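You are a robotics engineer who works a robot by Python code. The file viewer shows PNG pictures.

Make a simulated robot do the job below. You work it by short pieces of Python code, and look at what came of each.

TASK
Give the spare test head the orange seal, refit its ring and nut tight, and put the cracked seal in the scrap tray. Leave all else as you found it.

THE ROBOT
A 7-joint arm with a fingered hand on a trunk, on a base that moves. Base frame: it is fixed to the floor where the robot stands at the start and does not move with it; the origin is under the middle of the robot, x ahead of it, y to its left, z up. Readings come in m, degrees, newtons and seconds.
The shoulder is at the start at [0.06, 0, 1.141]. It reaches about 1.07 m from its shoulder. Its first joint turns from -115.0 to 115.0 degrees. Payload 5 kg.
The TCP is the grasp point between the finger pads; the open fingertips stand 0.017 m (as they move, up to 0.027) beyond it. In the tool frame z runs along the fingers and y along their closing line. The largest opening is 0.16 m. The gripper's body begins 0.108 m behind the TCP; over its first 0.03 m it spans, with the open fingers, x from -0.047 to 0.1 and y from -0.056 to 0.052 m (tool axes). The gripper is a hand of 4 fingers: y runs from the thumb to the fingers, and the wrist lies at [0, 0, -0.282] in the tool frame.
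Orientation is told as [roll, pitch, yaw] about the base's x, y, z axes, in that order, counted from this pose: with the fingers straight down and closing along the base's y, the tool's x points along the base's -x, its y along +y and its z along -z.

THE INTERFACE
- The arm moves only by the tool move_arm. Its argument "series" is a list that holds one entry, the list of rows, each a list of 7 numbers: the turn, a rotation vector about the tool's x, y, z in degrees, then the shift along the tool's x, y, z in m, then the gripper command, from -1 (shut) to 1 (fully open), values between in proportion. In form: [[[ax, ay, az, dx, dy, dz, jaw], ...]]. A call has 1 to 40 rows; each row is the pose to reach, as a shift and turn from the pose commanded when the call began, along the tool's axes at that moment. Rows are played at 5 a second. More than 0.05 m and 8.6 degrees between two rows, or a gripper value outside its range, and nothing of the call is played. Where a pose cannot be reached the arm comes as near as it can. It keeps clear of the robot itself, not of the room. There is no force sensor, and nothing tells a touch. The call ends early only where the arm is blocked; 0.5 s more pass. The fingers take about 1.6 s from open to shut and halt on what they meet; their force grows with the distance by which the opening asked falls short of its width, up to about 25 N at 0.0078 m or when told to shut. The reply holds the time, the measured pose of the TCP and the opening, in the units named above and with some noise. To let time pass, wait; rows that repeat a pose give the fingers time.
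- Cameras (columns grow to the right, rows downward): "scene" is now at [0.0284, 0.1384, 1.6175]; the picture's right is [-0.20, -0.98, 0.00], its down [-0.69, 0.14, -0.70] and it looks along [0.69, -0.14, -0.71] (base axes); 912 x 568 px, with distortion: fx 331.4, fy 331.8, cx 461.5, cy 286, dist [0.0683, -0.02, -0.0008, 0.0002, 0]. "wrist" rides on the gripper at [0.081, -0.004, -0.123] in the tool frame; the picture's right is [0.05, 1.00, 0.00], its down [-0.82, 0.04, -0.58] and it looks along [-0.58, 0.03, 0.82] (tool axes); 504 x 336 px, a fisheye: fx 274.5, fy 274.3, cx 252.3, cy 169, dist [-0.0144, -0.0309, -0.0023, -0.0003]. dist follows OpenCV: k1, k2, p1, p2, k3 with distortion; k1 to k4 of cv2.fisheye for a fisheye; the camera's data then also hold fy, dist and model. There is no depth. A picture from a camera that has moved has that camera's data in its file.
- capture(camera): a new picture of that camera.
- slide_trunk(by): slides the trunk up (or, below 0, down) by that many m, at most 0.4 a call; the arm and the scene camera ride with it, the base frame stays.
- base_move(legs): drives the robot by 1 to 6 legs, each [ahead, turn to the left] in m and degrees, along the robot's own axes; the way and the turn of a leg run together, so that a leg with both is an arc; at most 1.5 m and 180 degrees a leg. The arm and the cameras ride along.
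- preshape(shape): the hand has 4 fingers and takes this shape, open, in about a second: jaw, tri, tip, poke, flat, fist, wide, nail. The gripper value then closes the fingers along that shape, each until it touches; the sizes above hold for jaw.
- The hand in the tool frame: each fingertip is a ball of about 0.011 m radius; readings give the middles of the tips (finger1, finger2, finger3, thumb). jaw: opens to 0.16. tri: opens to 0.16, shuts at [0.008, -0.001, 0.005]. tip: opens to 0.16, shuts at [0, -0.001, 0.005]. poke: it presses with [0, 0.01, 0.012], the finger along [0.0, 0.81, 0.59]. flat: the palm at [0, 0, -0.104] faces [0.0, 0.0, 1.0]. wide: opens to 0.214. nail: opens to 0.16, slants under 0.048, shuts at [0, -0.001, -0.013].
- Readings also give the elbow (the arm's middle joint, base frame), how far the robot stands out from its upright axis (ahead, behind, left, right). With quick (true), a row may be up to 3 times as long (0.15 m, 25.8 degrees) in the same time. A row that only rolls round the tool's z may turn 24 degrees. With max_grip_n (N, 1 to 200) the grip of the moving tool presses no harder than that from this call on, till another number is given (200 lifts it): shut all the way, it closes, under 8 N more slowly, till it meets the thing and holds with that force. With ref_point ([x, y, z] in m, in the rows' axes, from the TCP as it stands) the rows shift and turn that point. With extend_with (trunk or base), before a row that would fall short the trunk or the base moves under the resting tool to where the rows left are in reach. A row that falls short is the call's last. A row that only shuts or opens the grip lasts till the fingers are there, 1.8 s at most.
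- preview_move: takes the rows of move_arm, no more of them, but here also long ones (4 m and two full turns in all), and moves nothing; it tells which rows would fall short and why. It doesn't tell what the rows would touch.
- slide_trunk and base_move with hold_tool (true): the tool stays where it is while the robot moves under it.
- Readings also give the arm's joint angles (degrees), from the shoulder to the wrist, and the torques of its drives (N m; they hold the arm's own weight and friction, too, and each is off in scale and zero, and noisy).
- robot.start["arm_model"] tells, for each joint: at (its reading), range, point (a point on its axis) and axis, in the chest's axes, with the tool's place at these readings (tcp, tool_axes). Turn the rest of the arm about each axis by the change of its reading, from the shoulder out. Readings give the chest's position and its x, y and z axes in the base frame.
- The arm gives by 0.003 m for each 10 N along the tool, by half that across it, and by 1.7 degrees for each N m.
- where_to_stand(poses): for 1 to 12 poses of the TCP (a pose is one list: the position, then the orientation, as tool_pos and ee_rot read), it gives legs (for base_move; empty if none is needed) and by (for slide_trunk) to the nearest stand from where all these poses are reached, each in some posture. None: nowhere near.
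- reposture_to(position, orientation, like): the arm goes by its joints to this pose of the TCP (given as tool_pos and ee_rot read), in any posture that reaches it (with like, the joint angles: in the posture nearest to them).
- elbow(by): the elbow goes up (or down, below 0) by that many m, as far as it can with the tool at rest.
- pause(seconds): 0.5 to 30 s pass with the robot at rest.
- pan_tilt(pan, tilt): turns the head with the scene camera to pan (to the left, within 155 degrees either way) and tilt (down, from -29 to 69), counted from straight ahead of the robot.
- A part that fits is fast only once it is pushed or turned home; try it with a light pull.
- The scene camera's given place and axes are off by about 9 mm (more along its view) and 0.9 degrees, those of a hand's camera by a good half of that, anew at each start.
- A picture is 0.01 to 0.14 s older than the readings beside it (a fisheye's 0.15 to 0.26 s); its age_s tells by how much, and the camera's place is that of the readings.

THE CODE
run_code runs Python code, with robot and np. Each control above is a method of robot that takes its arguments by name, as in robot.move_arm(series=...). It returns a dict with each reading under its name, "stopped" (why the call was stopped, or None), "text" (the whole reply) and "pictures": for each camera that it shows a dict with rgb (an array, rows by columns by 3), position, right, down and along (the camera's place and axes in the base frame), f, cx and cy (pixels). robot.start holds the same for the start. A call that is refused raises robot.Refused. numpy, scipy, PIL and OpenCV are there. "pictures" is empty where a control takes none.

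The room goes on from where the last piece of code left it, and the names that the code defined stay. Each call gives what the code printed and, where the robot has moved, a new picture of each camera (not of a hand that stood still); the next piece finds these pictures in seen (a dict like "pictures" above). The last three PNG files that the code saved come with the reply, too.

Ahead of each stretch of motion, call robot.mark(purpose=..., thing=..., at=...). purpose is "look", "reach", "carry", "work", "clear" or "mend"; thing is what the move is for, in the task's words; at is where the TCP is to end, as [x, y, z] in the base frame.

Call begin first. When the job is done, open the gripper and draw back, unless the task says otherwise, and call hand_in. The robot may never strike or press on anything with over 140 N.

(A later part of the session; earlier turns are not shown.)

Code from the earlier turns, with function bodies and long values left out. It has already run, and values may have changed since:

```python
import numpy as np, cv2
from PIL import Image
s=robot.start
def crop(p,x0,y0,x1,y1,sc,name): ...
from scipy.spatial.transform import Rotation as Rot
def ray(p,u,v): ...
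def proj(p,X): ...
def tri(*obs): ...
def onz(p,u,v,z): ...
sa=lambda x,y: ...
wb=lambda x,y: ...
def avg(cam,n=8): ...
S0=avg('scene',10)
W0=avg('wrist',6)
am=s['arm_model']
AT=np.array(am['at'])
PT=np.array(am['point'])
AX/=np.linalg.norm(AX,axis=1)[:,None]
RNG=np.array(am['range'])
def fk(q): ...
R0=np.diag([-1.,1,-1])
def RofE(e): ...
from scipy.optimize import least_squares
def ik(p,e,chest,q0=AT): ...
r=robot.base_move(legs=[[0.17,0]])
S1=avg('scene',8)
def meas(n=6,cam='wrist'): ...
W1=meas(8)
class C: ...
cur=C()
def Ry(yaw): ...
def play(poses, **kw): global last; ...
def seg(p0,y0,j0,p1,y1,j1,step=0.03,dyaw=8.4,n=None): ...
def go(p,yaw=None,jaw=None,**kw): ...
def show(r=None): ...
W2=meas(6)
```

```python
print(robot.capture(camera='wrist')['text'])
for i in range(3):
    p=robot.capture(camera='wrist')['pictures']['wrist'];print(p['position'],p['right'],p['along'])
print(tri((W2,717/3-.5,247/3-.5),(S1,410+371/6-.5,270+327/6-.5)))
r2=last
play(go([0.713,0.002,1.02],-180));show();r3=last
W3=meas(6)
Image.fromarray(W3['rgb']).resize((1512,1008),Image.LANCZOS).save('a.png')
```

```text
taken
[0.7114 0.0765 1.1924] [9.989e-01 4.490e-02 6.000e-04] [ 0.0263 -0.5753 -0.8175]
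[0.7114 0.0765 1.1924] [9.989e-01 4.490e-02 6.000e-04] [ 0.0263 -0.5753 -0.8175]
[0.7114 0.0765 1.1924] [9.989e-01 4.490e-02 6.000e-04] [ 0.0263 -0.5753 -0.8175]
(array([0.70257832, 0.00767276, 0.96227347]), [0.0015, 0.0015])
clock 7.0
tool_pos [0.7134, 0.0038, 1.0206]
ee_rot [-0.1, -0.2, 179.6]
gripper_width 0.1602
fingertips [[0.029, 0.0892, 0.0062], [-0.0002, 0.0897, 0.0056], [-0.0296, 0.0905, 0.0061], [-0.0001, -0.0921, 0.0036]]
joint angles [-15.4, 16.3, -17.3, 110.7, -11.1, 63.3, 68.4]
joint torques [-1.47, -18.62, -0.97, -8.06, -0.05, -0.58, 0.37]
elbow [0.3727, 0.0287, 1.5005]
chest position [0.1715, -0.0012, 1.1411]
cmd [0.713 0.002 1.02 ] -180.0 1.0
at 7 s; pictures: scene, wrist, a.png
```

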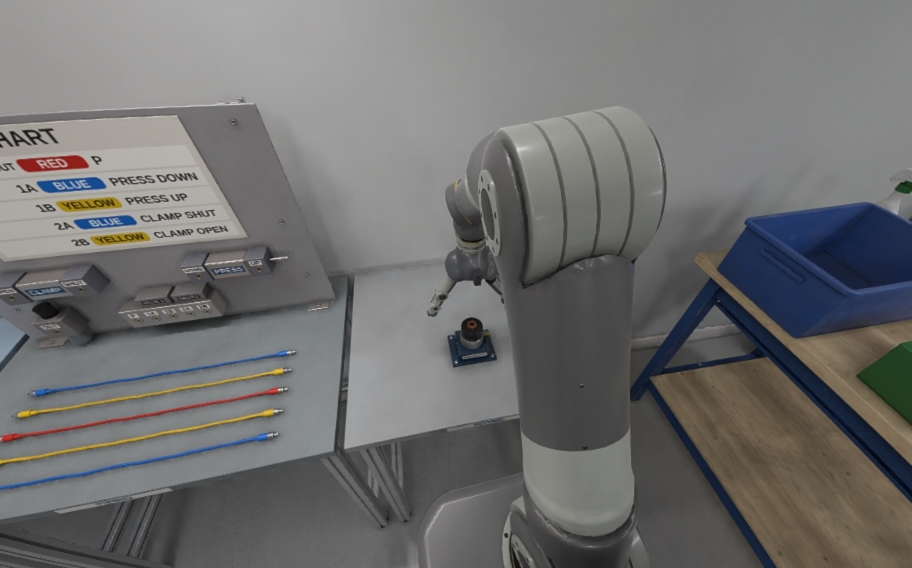

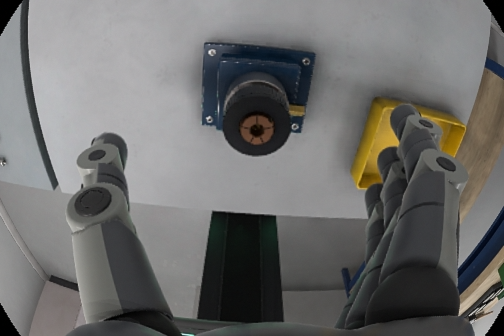

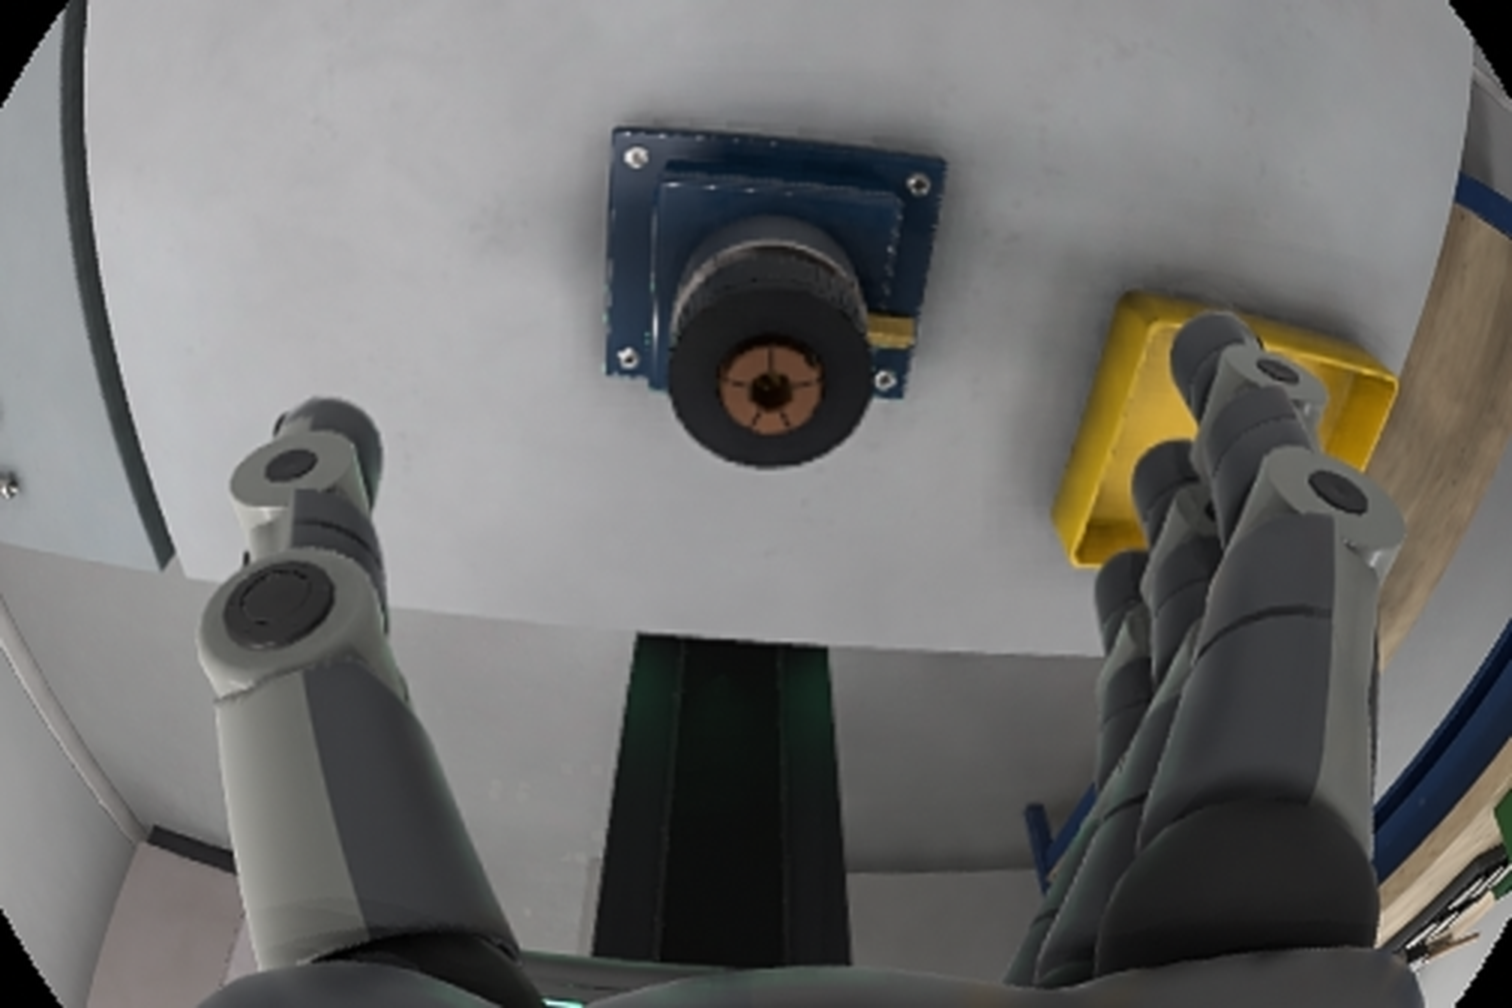

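```python
print(tri((W2,717/3-.5,247/3-.5),(W3,771/3-.5,389/3-.5)))
play(go([0.711,0.003,0.985],-270));show();r4=last
W4=meas(6)
Image.fromarray(W4['rgb']).resize((1512,1008),Image.LANCZOS).save('a.png')
```

```text
(array([7.01059631e-01, 7.15016098e-04, 9.53043032e-01]), [0.0028, 0.0028])
clock 9.6
tool_pos [0.7109, 0.0035, 0.9844]
ee_rot [-0.1, 0.0, 89.6]
gripper_width 0.1602
fingertips [[0.029, 0.0892, 0.0062], [-0.0002, 0.0897, 0.0056], [-0.0296, 0.0905, 0.0061], [-0.0001, -0.0921, 0.0036]]
joint angles [-29.1, 21.1, -33.5, 113.2, -0.5, 58.3, 152.3]
joint torques [-1.89, -18.97, -2.96, -7.07, -0.07, -0.36, 0.37]
elbow [0.3893, 0.0631, 1.4895]
chest position [0.1718, -0.0009, 1.1411]
cmd [0.711 0.003 0.985] -270.0 1.0
at 10 s; pictures: scene, wrist, a.png
```

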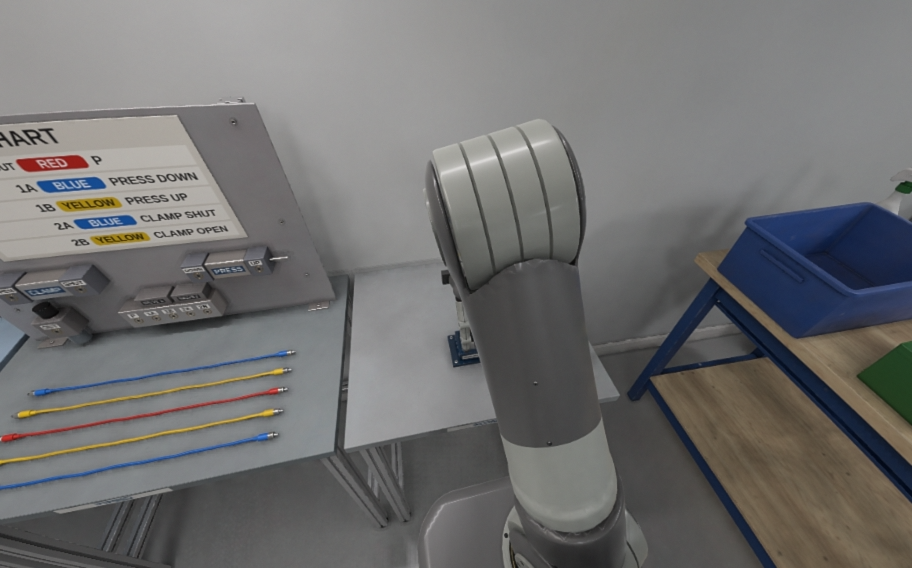

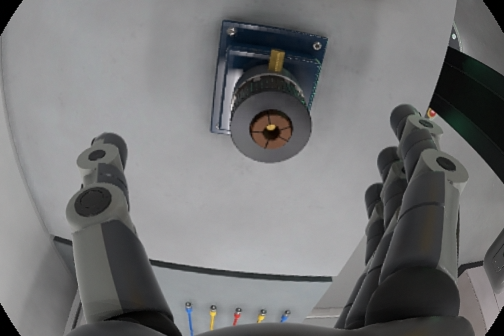

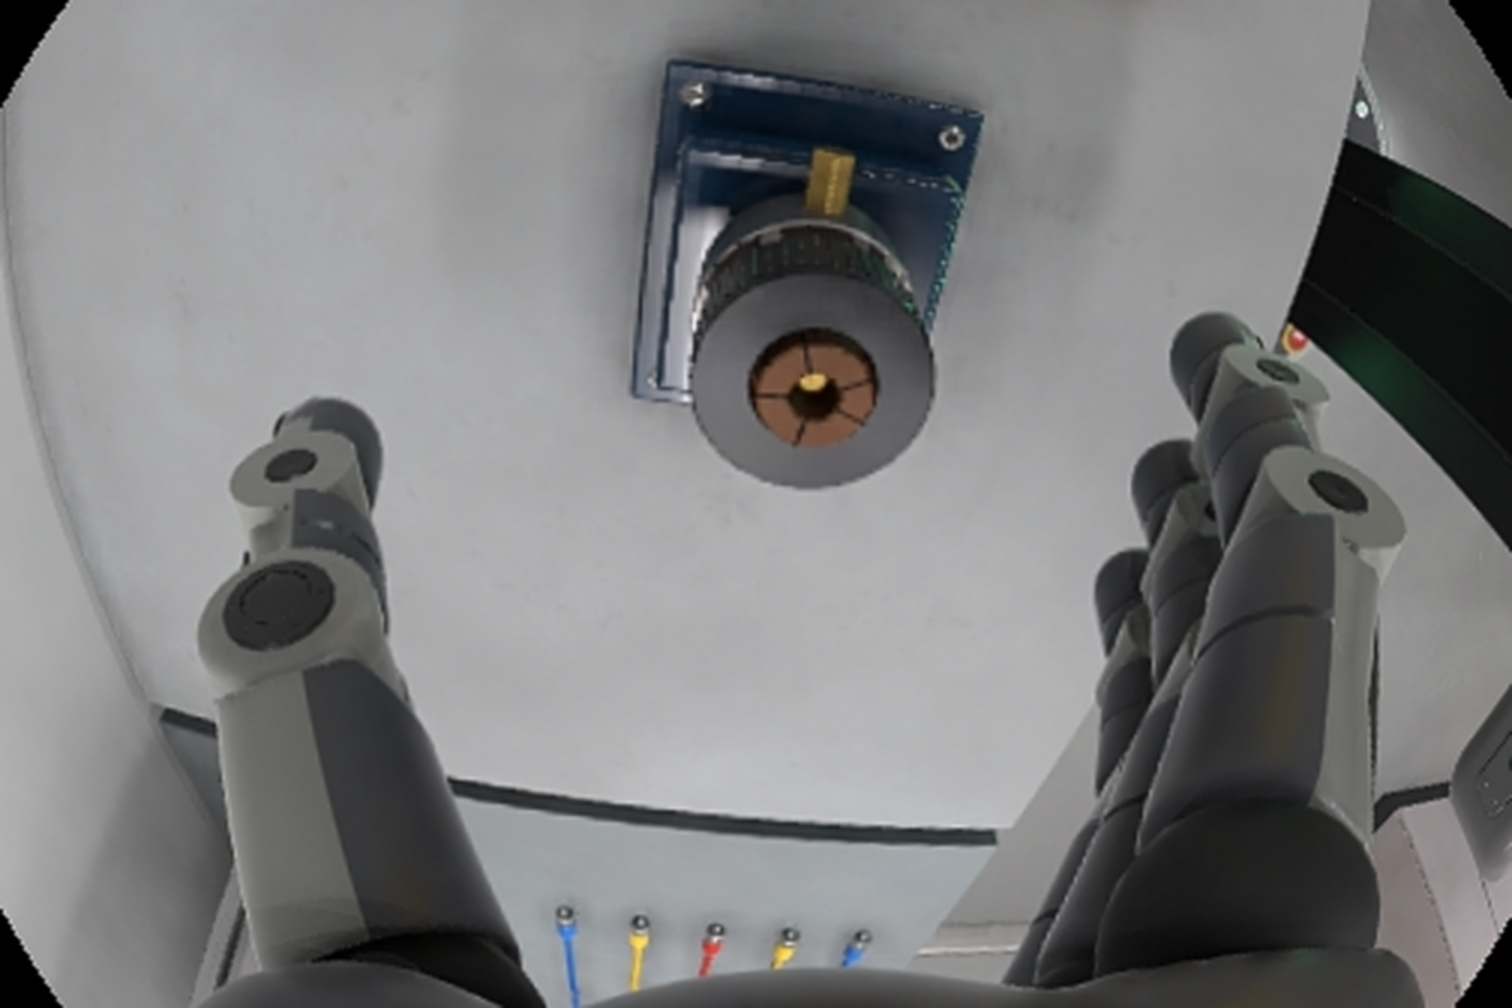

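```python
VW={'W0':W0,'W1':W1,'W2':W2,'W3':W3,'W4':W4}
obs=[]
def add(v,name,x,y,sc,x0=0,y0=0,sig=0.4): obs.append((v,name,x0+x/sc-.5,y0+y/sc-.5,sig))
for n,xy in dict(FL=(640,59),BL=(841,75),BR=(810,301),old=(717,248),new=(1054,617),pFL=(620,36),pBL=(866,56),pFR=(609,299),pBR=(830,317)).items(): add('W2',n,*xy,3)
for n,xy in dict(BL=(636,157),BR=(918,184),FL=(627,357),FR=(884,380),old=(771,389),pBL=(613,127),pBR=(947,158),pFL=(605,376),pFR=(903,398)).items(): add('W3',n,*xy,3)
for n,xy in dict(BR=(695,95),FR=(951,137),old=(814,396),pBR=(668,60),pFR=(985,114),pBL=(631,398)).items(): add('W4',n,*xy,3)
for n,xy in dict(FR=(910,167),FL=(1163,226),BR=(854,396),new=(314,770),pFR=(879,128),pFL=(1187,201),pBR=(815,410)).items(): add('W1',n,*xy,5,180,40)
for n,xy in dict(FR=(803,320),BR=(750,487),new=(302,752),pFR=(780,286),pBR=(718,498)).items(): add('W0',n,*xy,5,180,100)
obs=[(v,n,u,w,0.8 if n[0]=='p' else sg) for v,n,u,w,sg in obs]
def corr(p,c,e=np.zeros(6)):
    q=dict(p);M=np.stack([p['right'],p['down'],p['along']],1)
    U,_,Vt=np.linalg.svd(M);M=U@Vt
    pos=p['position']+M@c[:3]; M=M@Rot.from_rotvec(c[3:]).as_matrix()
    pos=pos+e[:3];M=Rot.from_rotvec(e[3:]).as_matrix()@M
    q['position']=pos;q['right'],q['down'],q['along']=M.T.copy();return q
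def bundle(obs,VW,sp=0.0004,sr=0.001):
    names=sorted({o[1] for o in obs});vs=list(VW)
    X0=np.array([tri(*[(VW[v],u,w) for v,n,u,w,_ in obs if n==nm])[0] for nm in names])
    def f(x):
        c=x[:6];E=x[6:6+6*len(vs)].reshape(-1,6);X=x[6+6*len(vs):].reshape(-1,3)
        cams={v:corr(VW[v],c,E[i]) for i,v in enumerate(vs)}
        r=[(proj(cams[v],X[names.index(n)])[0]-[u,w])/sg for v,n,u,w,sg in obs]
        return np.r_[np.ravel(r),c[:3]/0.004,c[3:]/0.007,(E[:,:3]/sp).ravel(),(E[:,3:]/sr).ravel()]
    r=least_squares(f,np.r_[np.zeros(6+6*len(vs)),X0.ravel()],x_scale=0.001)
    sd=np.sqrt(np.diag(np.linalg.inv(r.jac.T@r.jac)));x=r.x
    print('cam',x[:3].round(4),np.degrees(x[3:6]).round(2),'sd',sd[:3].round(4),np.degrees(sd[3:6]).round(2),'rms',np.sqrt(np.mean(r.fun[:2*len(obs)]**2)))
    k=6+6*len(vs)
    for i,n in enumerate(names): print(n,x[k+3*i:k+3*i+3].round(4),sd[k+3*i:k+3*i+3].round(4))
    E=x[6:k].reshape(-1,6)
    for i,v in enumerate(vs): print(v,(E[i,:3]*1000).round(2),np.degrees(E[i,3:]).round(2))
    return x[:6],dict(zip(names,x[k:].reshape(-1,3))),{v:corr(VW[v],x[:6],E[i]) for i,v in enumerate(vs)},r.fun[:2*len(obs)].reshape(-1,2)
CAL,PTS,CAMS,res=bundle(obs,VW)
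print([(o[0],o[1],q.round(1)) for o,q in zip(obs,res) if np.abs(q).max()>1.5])
for W,rr in((s['pictures']['wrist'],s),(W1,r),(W2,r2),(W3,r3),(W4,r4)):
    R=RofE(rr['ee_rot']);print((R.T@(W['position']-rr['tool_pos'])).round(4),(R.T@W['right']).round(4),(R.T@W['along']).round(4))
crop(W4,205,10,335,170,8,'a.png')
```

```text
cam [-0.0015 -0.0032 -0.0023] [ 0.24 -0.03 -0.88] sd [0.0006 0.0025 0.0033] [0.23 0.12 0.16] rms 1.3329491710513572
BL [0.7428 0.0536 0.8443] [0.0006 0.0007 0.0049]
BR [ 0.738  -0.0498  0.8436] [0.0004 0.0004 0.0046]
FL [0.6597 0.0573 0.8413] [0.0007 0.0007 0.0046]
FR [ 0.6564 -0.0453  0.8441] [0.0005 0.0004 0.0044]
new [ 0.8977 -0.2216  0.8582] [0.0012 0.0011 0.0048]
old [0.7006 0.0028 0.9445] [0.0004 0.0004 0.0042]
pBL [0.7551 0.0624 0.8392] [0.0007 0.001  0.005 ]
pBR [ 0.748  -0.0604  0.8374] [0.0006 0.0006 0.0048]
pFL [0.6497 0.0673 0.8381] [0.001  0.001  0.0049]
pFR [ 0.6457 -0.0551  0.8389] [0.0007 0.0006 0.0046]
W0 [-0.08  0.05  0.03] [ 0.01  0.01 -0.01]
W1 [-0.04  0.16 -0.19] [ 0.03  0.04 -0.02]
W2 [ 0.61 -0.77  0.59] [-0.1  -0.06  0.02]
W3 [-0.04  1.29 -0.35] [ 0.1   0.01 -0.09]
W4 [-0.45 -0.73 -0.08] [-0.06 -0.02  0.12]
[('W2', 'old', array([1.7, 2.2])), ('W2', 'pBL', array([1.9, 0.8])), ('W3', 'BR', array([0.2, 1.6])), ('W3', 'FR', array([-2.3,  0.7])), ('W3', 'old', array([-1.8, -1.5])), ('W3', 'pBL', array([ 0.7, -1.8])), ('W4', 'BR', array([-1.6,  2.1])), ('W4', 'FR', array([-0.3, -3.8])), ('W4', 'old', array([2.3, 0.1])), ('W4', 'pFR', array([-1.1, -3.1])), ('W4', 'pBL', array([3.5, 1.3])), ('W1', 'BR', array([-1.9, -0.7])), ('W1', 'new', array([ 0.9, -1.8])), ('W1', 'pFR', array([ 1.6, -0.1])), ('W0', 'FR', array([ 2.2, -0. ])), ('W0', 'BR', array([-1.8,  0.2]))]
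[ 0.0793 -0.0033 -0.1204] [0.0495 0.9988 0.0016] [-0.5789  0.0275  0.8149]
[ 0.0797 -0.0031 -0.123 ] [ 0.05    0.9987 -0.0014] [-0.5776  0.0301  0.8157]
[ 0.0823 -0.0036 -0.1215] [0.0519 0.9986 0.0012] [-0.5765  0.0289  0.8165]
[ 0.0822 -0.0025 -0.1227] [ 5.060e-02  9.987e-01 -1.000e-04] [-0.575   0.0293  0.8177]
[ 0.0784 -0.0052 -0.1224] [ 5.150e-02  9.987e-01 -1.000e-04] [-0.5773  0.0299  0.8159]
at 10 s; pictures: a.png
```

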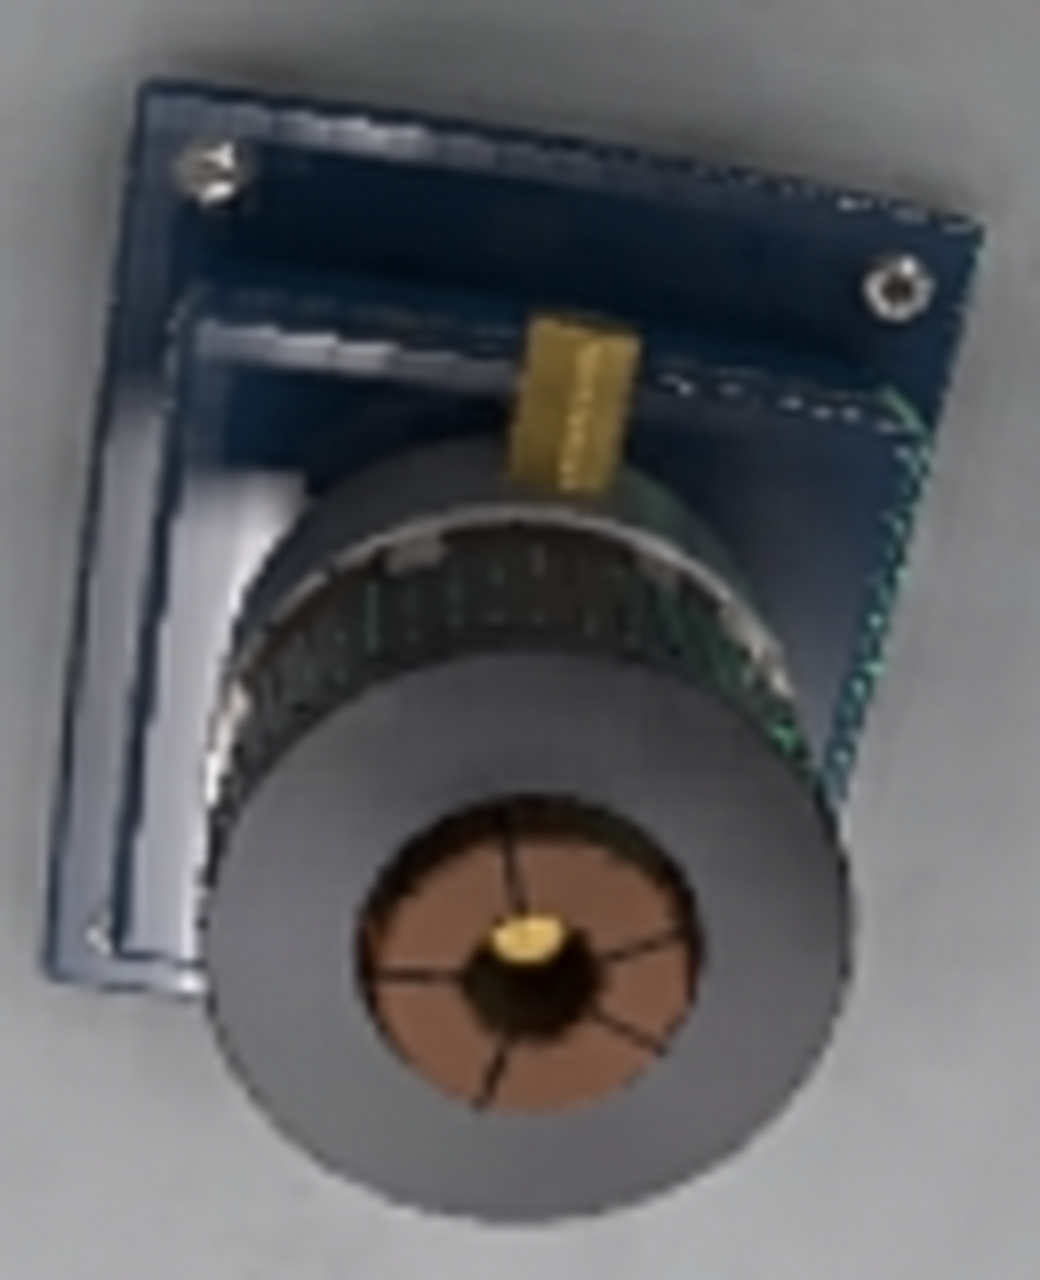

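```python
MP=np.array([0.0807,-0.0036,-0.1225])
mr=np.array([0.0507,0.9987,0.0]);ma=np.array([-0.5771,0.0291,0.8162]);mr/=np.linalg.norm(mr);ma-=mr*(ma@mr);ma/=np.linalg.norm(ma)
MR=np.stack([mr,np.cross(ma,mr),ma],1)
def fuse(W,rr,cmd=None):
    M=np.stack([W['right'],W['down'],W['along']],1)
    Rs=[M@MR.T,RofE(rr['ee_rot'])]
    R=Rot.from_matrix(Rs).mean().as_matrix()
    ps=[W['position']-R@MP,np.array(rr['tool_pos'])];w=[1,2]
    if cmd is not None: ps.append(np.array(cmd));w.append(1.5)
    t=np.average(ps,0,w)
    q=dict(W);q['position']=t+R@MP;q['right'],q['down'],q['along']=(R@MR).T.copy();q['tp']=t;q['tR']=R
    return q
VF={'W0':fuse(W0,s),'W1':fuse(W1,r),'W2':fuse(W2,r2,[0.715,-0.005,1.07]),'W3':fuse(W3,r3,[0.713,0.002,1.02]),'W4':fuse(W4,r4,[0.711,0.003,0.985])}
CAL,PTS,CAMS,res=bundle(obs,VF,sp=0.0006,sr=0.0015)
def toolcam(c):
    q=dict(W4);q['position']=MP.copy();q['right'],q['down'],q['along']=MR.T.copy();return corr(q,c)
from PIL import ImageDraw
def overlay(p,box,sc,curves,name,gain=1.):
    x0,y0,x1,y1=box
    rgb=np.clip(255*(p['rgb']/255.)**(1/gain),0,255).astype(np.uint8)
    im=Image.fromarray(rgb).crop(box).resize(((x1-x0)*sc,(y1-y0)*sc),Image.BICUBIC);d=ImageDraw.Draw(im)
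    for X,col in curves:
        uv=(proj(p,X)+.5-[x0,y0])*sc
        for u,v in uv: d.ellipse([u-1,v-1,u+1,v+1],fill=col)
    im.save(name)
def circ(c,r,n=60): a=np.linspace(0,2*np.pi,n,endpoint=False);return np.array(c)+r*np.stack([np.cos(a),np.sin(a),0*a],1)
def ball(p,c,r,n=40):
    d=np.array(c)-p['position'];L=np.linalg.norm(d);d/=L;u=np.cross(d,[1,0,0]);u/=np.linalg.norm(u);v=np.cross(d,u)
    a=np.linspace(0,2*np.pi,n,endpoint=False);return np.array(c)+r/np.sqrt(1-(r/L)**2)*(np.outer(np.cos(a),u)+np.outer(np.sin(a),v))
tc=toolcam(CAL)
overlay(tc,(60,90,460,230),4,[(ball(tc,t,0.011),'red') for t in r4['fingertips']],'a.png',1.3)
```

```text
cam [-0.0009 -0.0021 -0.0015] [ 0.52 -0.21 -0.7 ] sd [0.0008 0.0025 0.0033] [0.24 0.14 0.19] rms 1.1937447526221097
BL [0.7423 0.0526 0.8451] [0.0007 0.0008 0.005 ]
BR [ 0.7369 -0.0509  0.8429] [0.0005 0.0005 0.0047]
FL [0.659  0.0567 0.8405] [0.0008 0.0008 0.0047]
FR [ 0.6552 -0.046   0.8435] [0.0006 0.0005 0.0045]
new [ 0.8954 -0.2233  0.8571] [0.0015 0.0013 0.0049]
old [0.6997 0.0019 0.9451] [0.0005 0.0005 0.0042]
pBL [0.7545 0.0613 0.8389] [0.0009 0.0011 0.0051]
pBR [ 0.7469 -0.0616  0.8366] [0.0007 0.0007 0.0049]
pFL [0.6491 0.0668 0.8373] [0.0011 0.0011 0.0051]
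pFR [ 0.6445 -0.0558  0.8383] [0.0008 0.0007 0.0047]
W0 [-0.11  0.01  0.1 ] [ 0.01  0.01 -0.04]
W1 [-0.07  0.3  -0.27] [ 0.06  0.07 -0.05]
W2 [ 0.06 -0.76  0.81] [-0.1   0.01 -0.  ]
W3 [ 0.41  0.68 -0.62] [ 0.01 -0.03 -0.11]
W4 [-0.29 -0.23 -0.03] [-0.02 -0.08  0.22]
at 10 s; pictures: a.png
```

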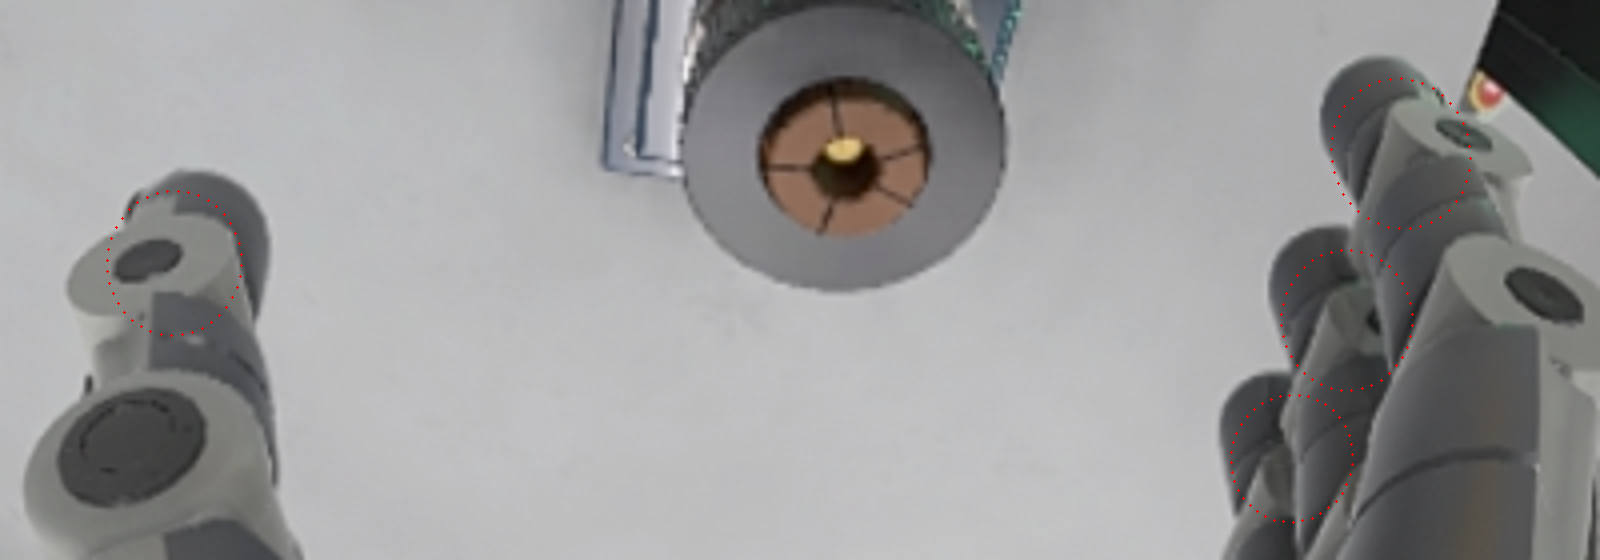

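```python
tipobs=[(0,[(1322,120),(1328,90),(1345,68),(1375,57),(1405,62),(1425,76)]),(1,[(1270,285),(1278,255),(1298,235),(1325,227)]),(2,[(1220,425),(1228,395),(1245,379),(1268,373)]),(3,[(190,169),(220,175),(248,194),(265,222),(270,250),(165,174)])]
TIPS=np.array(r4['fingertips'])
def tipres(c,rad=0.011):
    tc=toolcam(c);out=[]
    for i,L in tipobs:
        for x,y in L:
            o,d=ray(tc,60+x/4-.5,90+y/4-.5);v=TIPS[i]-o;out.append(np.linalg.norm(v-d*(v@d))-rad)
    return np.array(out)
def bundle(obs,VW,sp=0.0006,sr=0.0015,st=0.0012):
    names=sorted({o[1] for o in obs});vs=list(VW)
    X0=np.array([tri(*[(VW[v],u,w) for v,n,u,w,_ in obs if n==nm])[0] for nm in names])
    def f(x):
        c=x[:6];E=x[6:6+6*len(vs)].reshape(-1,6);X=x[6+6*len(vs):].reshape(-1,3)
        cams={v:corr(VW[v],c,E[i]) for i,v in enumerate(vs)}
        r=[(proj(cams[v],X[names.index(n)])[0]-[u,w])/sg for v,n,u,w,sg in obs]
        return np.r_[np.ravel(r),c[:3]/[0.003,0.003,0.006],c[3:]/0.007,(E[:,:3]/sp).ravel(),(E[:,3:]/sr).ravel(),tipres(c)/st]
    r=least_squares(f,np.r_[np.zeros(6+6*len(vs)),X0.ravel()],x_scale=0.001,loss='soft_l1',f_scale=1.5)
    sd=np.sqrt(np.diag(np.linalg.inv(r.jac.T@r.jac)));x=r.x
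    print('cam',x[:3].round(4),np.degrees(x[3:6]).round(2),'sd',sd[:3].round(4),np.degrees(sd[3:6]).round(2),'rms',np.sqrt(np.mean(r.fun[:2*len(obs)]**2)))
    k=6+6*len(vs)
    for i,n in enumerate(names): print(n,x[k+3*i:k+3*i+3].round(4),sd[k+3*i:k+3*i+3].round(4))
    E=x[6:k].reshape(-1,6)
    for i,v in enumerate(vs): print(v,(E[i,:3]*1000).round(2),np.degrees(E[i,3:]).round(2))
    print('tips',(tipres(x[:6])*1000).round(1))
    return x[:6],dict(zip(names,x[k:].reshape(-1,3))),{v:corr(VW[v],x[:6],E[i]) for i,v in enumerate(vs)},r.fun[:2*len(obs)].reshape(-1,2)
CAL,PTS,CAMS,res=bundle(obs,VF)
def fitcirc(data,x0,fix={}):
    # data: [(cam,[(u,v)..])]
    def f(x):
        x=x.copy()
        for k,v in fix.items(): x[k]=v
        return np.array([np.linalg.norm(onz(p,u,v,x[2])[:2]-x[:2])-x[3] for p,L in data for u,v in L])*1000
    r=least_squares(f,np.array(x0,float),x_scale=0.001);x=r.x
    for k,v in fix.items(): x[k]=v
    return x.round(4),np.sqrt(np.mean(r.fun**2)).round(2)
def px(L,sc,x0=0,y0=0): return [(x0+x/sc-.5,y0+y/sc-.5) for x,y in L]
top4=px([(203,950),(250,785),(380,680),(530,650),(700,695),(810,800),(852,935),(800,1090),(680,1185),(530,1222),(380,1190),(260,1095)],8,205,10)
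top3=px([(669,378),(700,440),(770,467),(840,442),(874,380),(772,282)],3)
top2=px([(632,240),(660,302),(720,324),(785,298),(809,240)],3)
T=fitcirc([(CAMS['W4'],top4),(CAMS['W3'],top3),(CAMS['W2'],top2)],[0.7,0,0.95,0.028]);print(T)
cx,cy,zt,rn=T[0]
cs=[(circ([cx,cy,zt],rn),'red'),(circ([cx,cy,zt],0.0135),'red')]+[(circ([cx,cy,zt-d],rn),c) for d,c in((0.02,'yellow'),(0.03,'cyan'),(0.04,'lime'))]
overlay(CAMS['W4'],(205,10,335,170),7,cs,'a.png',1.5)
overlay(CAMS['W3'],(195,35,325,170),7,cs,'b.png',1.5)
```

```text
cam [-0.0016  0.0022 -0.0076] [ 0.47 -0.14 -0.66] sd [0.0008 0.0008 0.0009] [0.24 0.16 0.18] rms 1.2790464482434751
BL [0.7422 0.0524 0.8529] [0.0007 0.0009 0.0032]
BR [ 0.737  -0.0508  0.8511] [0.0005 0.0006 0.0027]
FL [0.659  0.0564 0.8485] [0.0009 0.001  0.0027]
FR [ 0.6554 -0.0466  0.8513] [0.0007 0.0006 0.0023]
new [ 0.8955 -0.2234  0.865 ] [0.0016 0.0014 0.0031]
old [0.6997 0.0019 0.953 ] [0.0006 0.0006 0.0013]
pBL [0.7535 0.0615 0.8457] [0.0011 0.0012 0.0038]
pBR [ 0.747  -0.0614  0.8448] [0.0008 0.0008 0.0031]
pFL [0.6491 0.0666 0.8454] [0.0012 0.0013 0.0033]
pFR [ 0.6447 -0.0564  0.8458] [0.0009 0.0009 0.0026]
W0 [-0.1  -0.04  0.03] [-0.    0.01 -0.03]
W1 [-0.11  0.28 -0.23] [ 0.06  0.07 -0.03]
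W2 [ 0.17 -0.7   0.8 ] [-0.09  0.    0.02]
W3 [ 0.39  0.42 -0.54] [-0.01 -0.03 -0.06]
W4 [-0.33 -0.05  0.05] [ 0.   -0.05  0.33]
tips [-1.1 -0.4  0.1  0.3  0.4  0.2 -0.2  0.2  0.1 -0.1  0.3  0.7  0.3 -0.6
 -0.1 -0.4 -0.1  0.7  1.4  0.5]
(array([0.7001, 0.0019, 0.9488, 0.0274]), np.float64(0.45))
at 10 s; pictures: a.png, b.png
```

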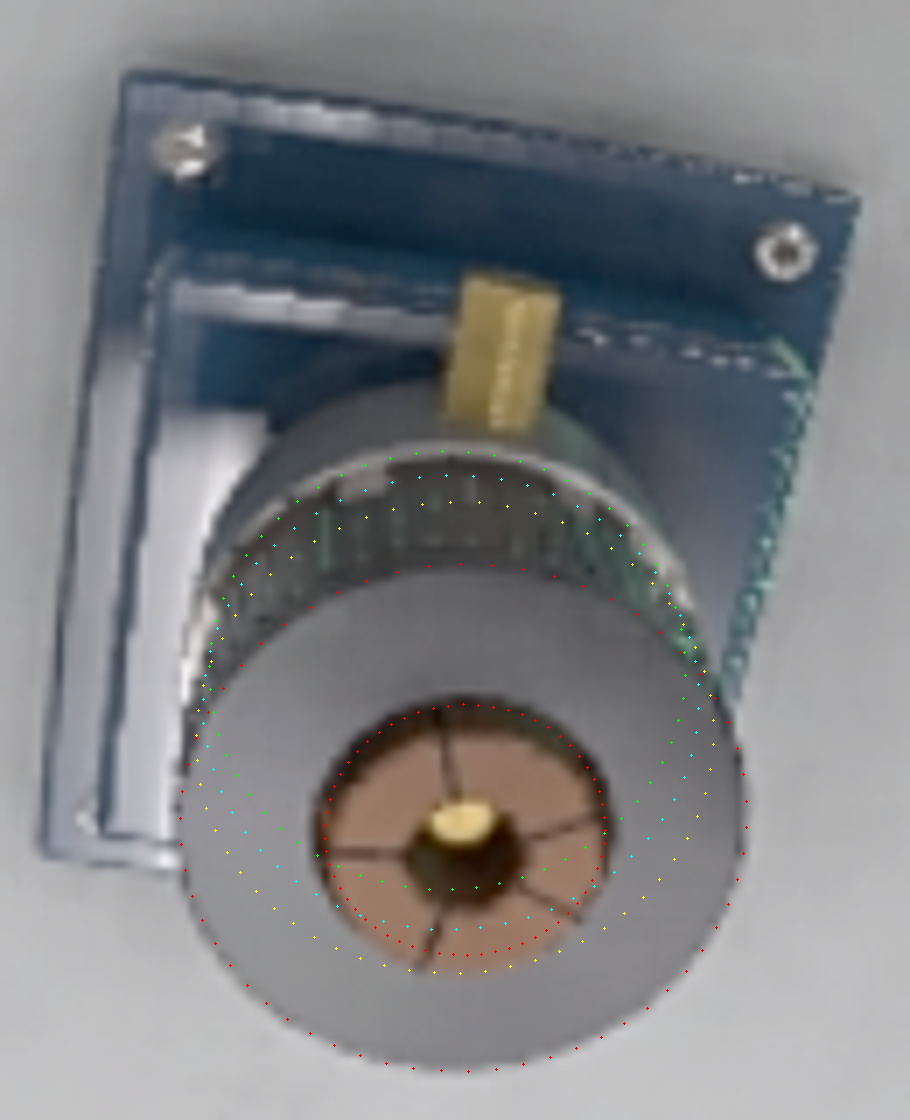

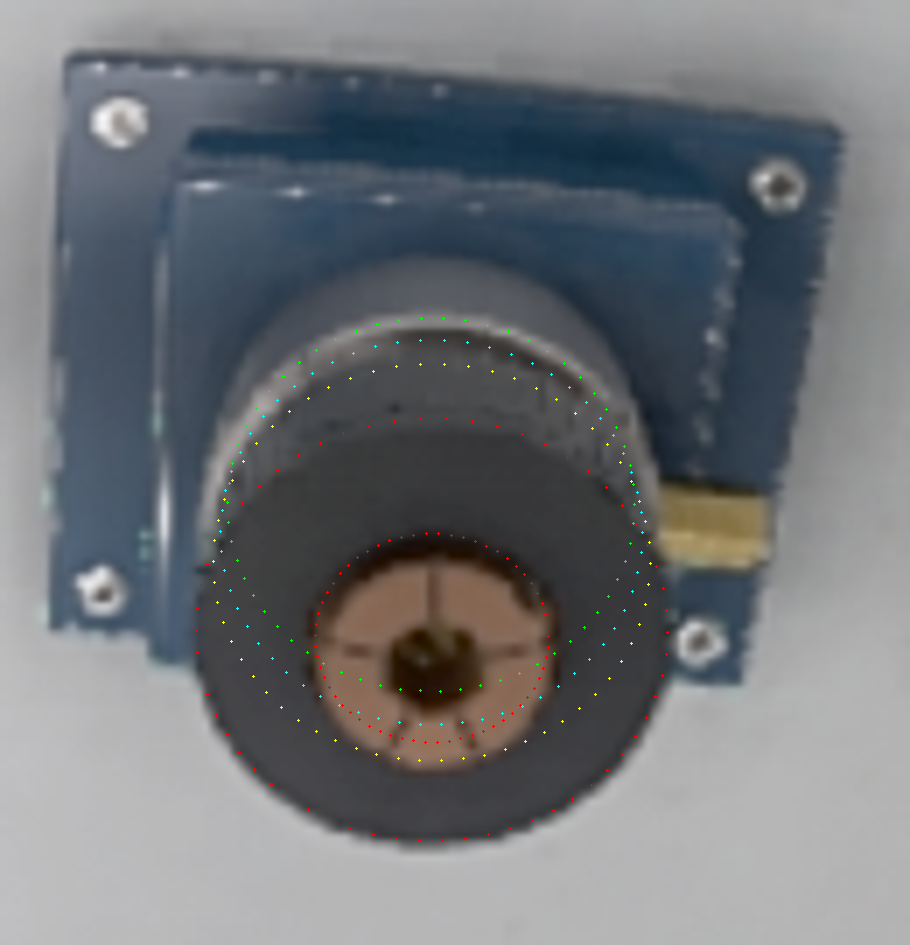

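```python
H=np.array([0.7000,0.0017])
J=lambda w:2*w/0.16-1
def wp(cmd=True,n=4):
    W=meas(n);q=fuse(W,last,cur.p if cmd else None);c=corr(q,CAL);return c
def big(p,name='a.png',box=(130,40,390,260),sc=5,gain=1.4,curves=[]): overlay(p,box,sc,curves,name,gain)
robot.mark(purpose='reach',thing='nut of the spare test head',at=[0.700,0.0017,0.945])
P=seg(cur.p,cur.yaw,1,[*H,0.975],-274,J(0.125),n=2)+seg([*H,0.975],-274,J(0.125),[*H,0.945],-274,J(0.085),n=3)
play(P);show()
W5=wp();big(W5)
```

```text
clock 11.0
tool_pos [0.7006, 0.002, 0.945]
ee_rot [-0.1, 0.0, 86.0]
gripper_width 0.0936
fingertips [[0.03, 0.0537, 0.0066], [-0.0005, 0.0532, 0.0058], [-0.0299, 0.0539, 0.007], [0.0001, -0.062, 0.0043]]
joint angles [-28.6, 23.8, -32.9, 116.8, 4.8, 51.6, 155.1]
joint torques [-2.02, -19.25, -3.61, -6.61, -0.01, -0.48, 0.32]
elbow [0.4037, 0.0716, 1.4811]
chest position [0.1714, -0.0011, 1.1411]
cmd [0.7    0.0017 0.945 ] -274.0 0.0625
at 11 s; pictures: scene, wrist, a.png
```

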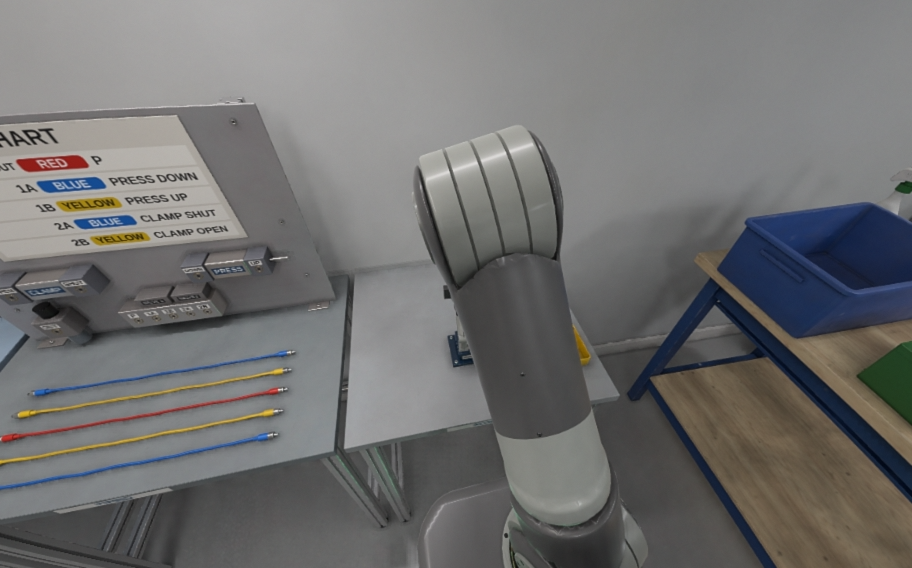

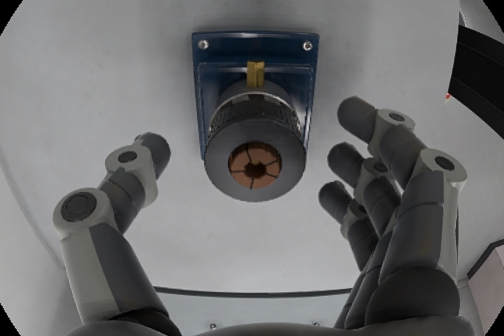

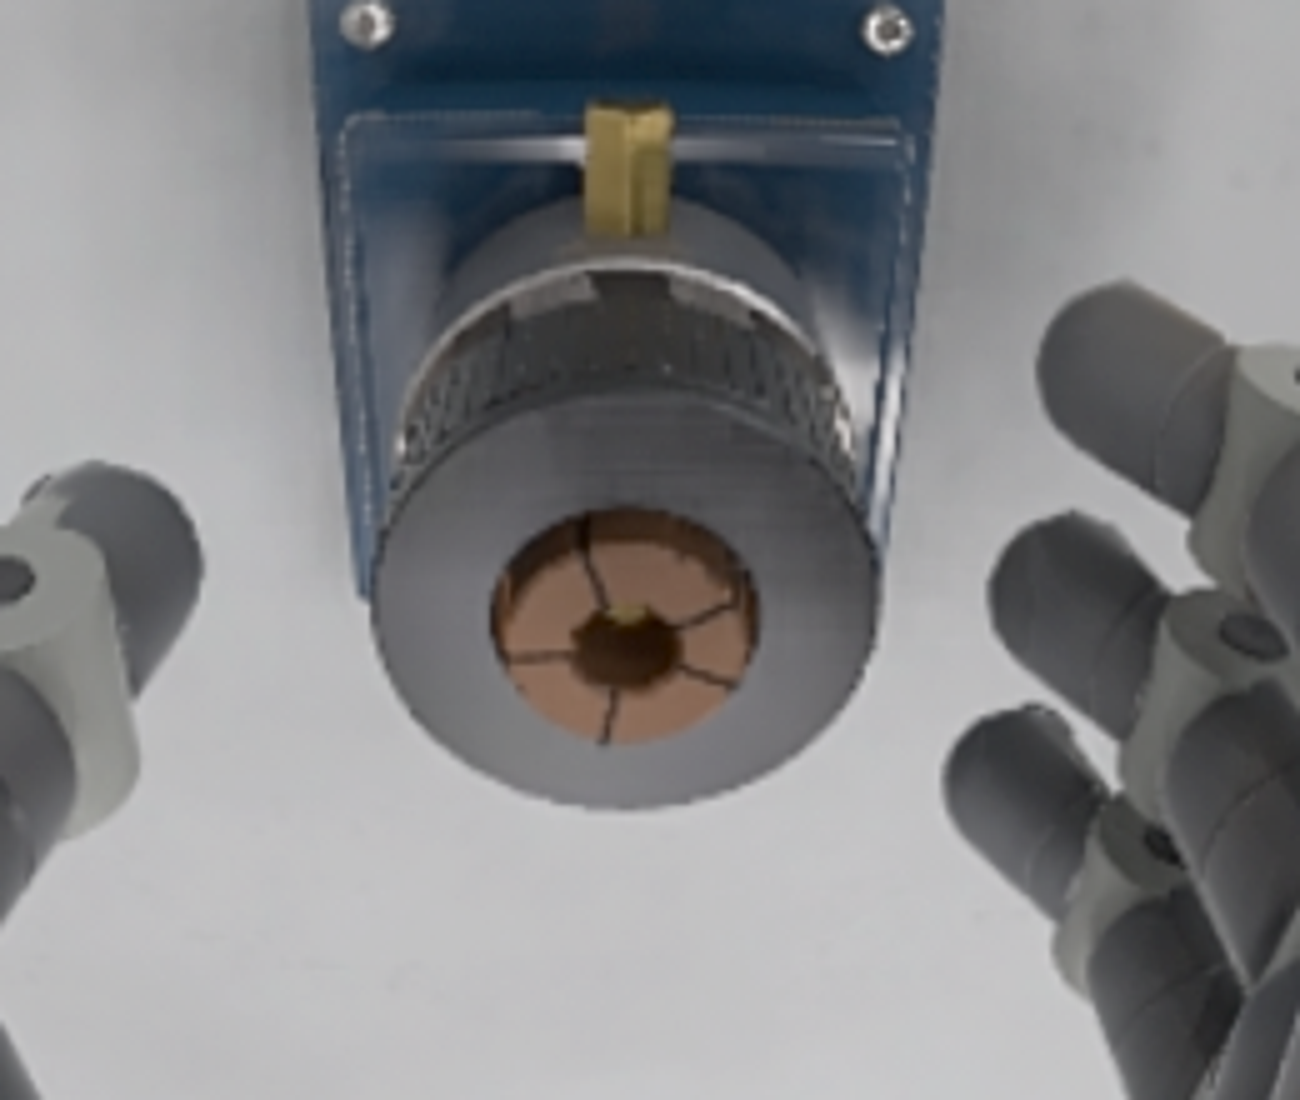

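```python
top5=px([(373,600),(395,505),(470,428),(625,388),(780,430),(855,510),(880,605),(850,700),(760,780),(625,811),(480,775),(400,700)],5,130,40)
print(fitcirc([(W5,top5)],[0.7,0,0.95,0.028],{2:0.949}))
print(fitcirc([(W5,top5)],[0.7,0,0.95,0.028],{3:0.0274}))
T=fitcirc([(CAMS['W4'],top4),(CAMS['W3'],top3),(CAMS['W2'],top2),(W5,top5)],[0.7,0,0.95,0.028]);print(T)
cx,cy,zt,rn=T[0]
cs=[(circ([cx,cy,zt],rn),'red'),(circ([cx,cy,zt],0.0145),'red')]+[(circ([cx,cy,zt-d],rn+.001),c) for d,c in((0.02,'yellow'),(0.03,'cyan'),(0.04,'lime'))]
big(W5,curves=cs,box=(185,40,325,215),sc=7)
```

```text
(array([0.701 , 0.0024, 0.949 , 0.0282]), np.float64(0.15))
(array([ 0.701 , -0.    ,  0.9526,  0.0274]), np.float64(0.14))
(array([0.7006, 0.0019, 0.9495, 0.0276]), np.float64(0.61))
at 11 s; pictures: a.png
```

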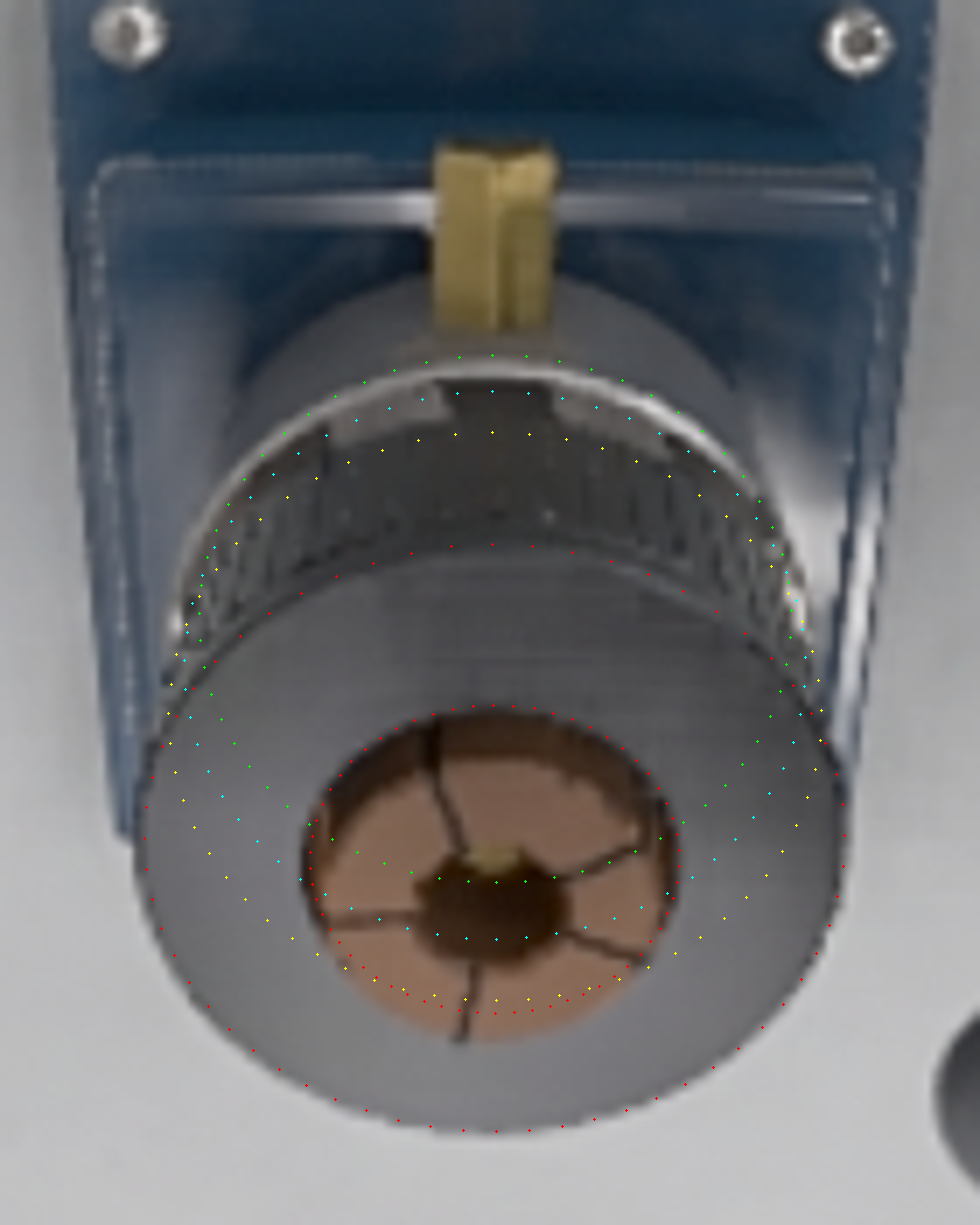

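```python
H=np.array([0.7004,0.0017])
robot.mark(purpose='reach',thing='nut of the spare test head',at=[*H,0.939])
play([([*H,0.939],-274,J(0.08)),([*H,0.939],-274,-1)]);show()
W6=wp();big(W6)
```

```text
clock 13.2
tool_pos [0.7, 0.0034, 0.939]
ee_rot [-0.1, 0.0, 86.0]
gripper_width 0.0479
fingertips [[0.0301, 0.0279, 0.0068], [0.0, 0.0372, 0.0068], [-0.03, 0.0294, 0.006], [-0.0003, -0.0401, 0.0041]]
joint angles [-28.4, 24.5, -32.6, 117.0, 5.6, 50.8, 154.8]
joint torques [-1.8, -19.63, -3.56, -5.72, -0.11, -0.54, 0.41]
elbow [0.4095, 0.0711, 1.4814]
chest position [0.1715, -0.001, 1.1411]
cmd [0.7004 0.0017 0.939 ] -274 -1
at 13 s; pictures: scene, wrist, a.png
```

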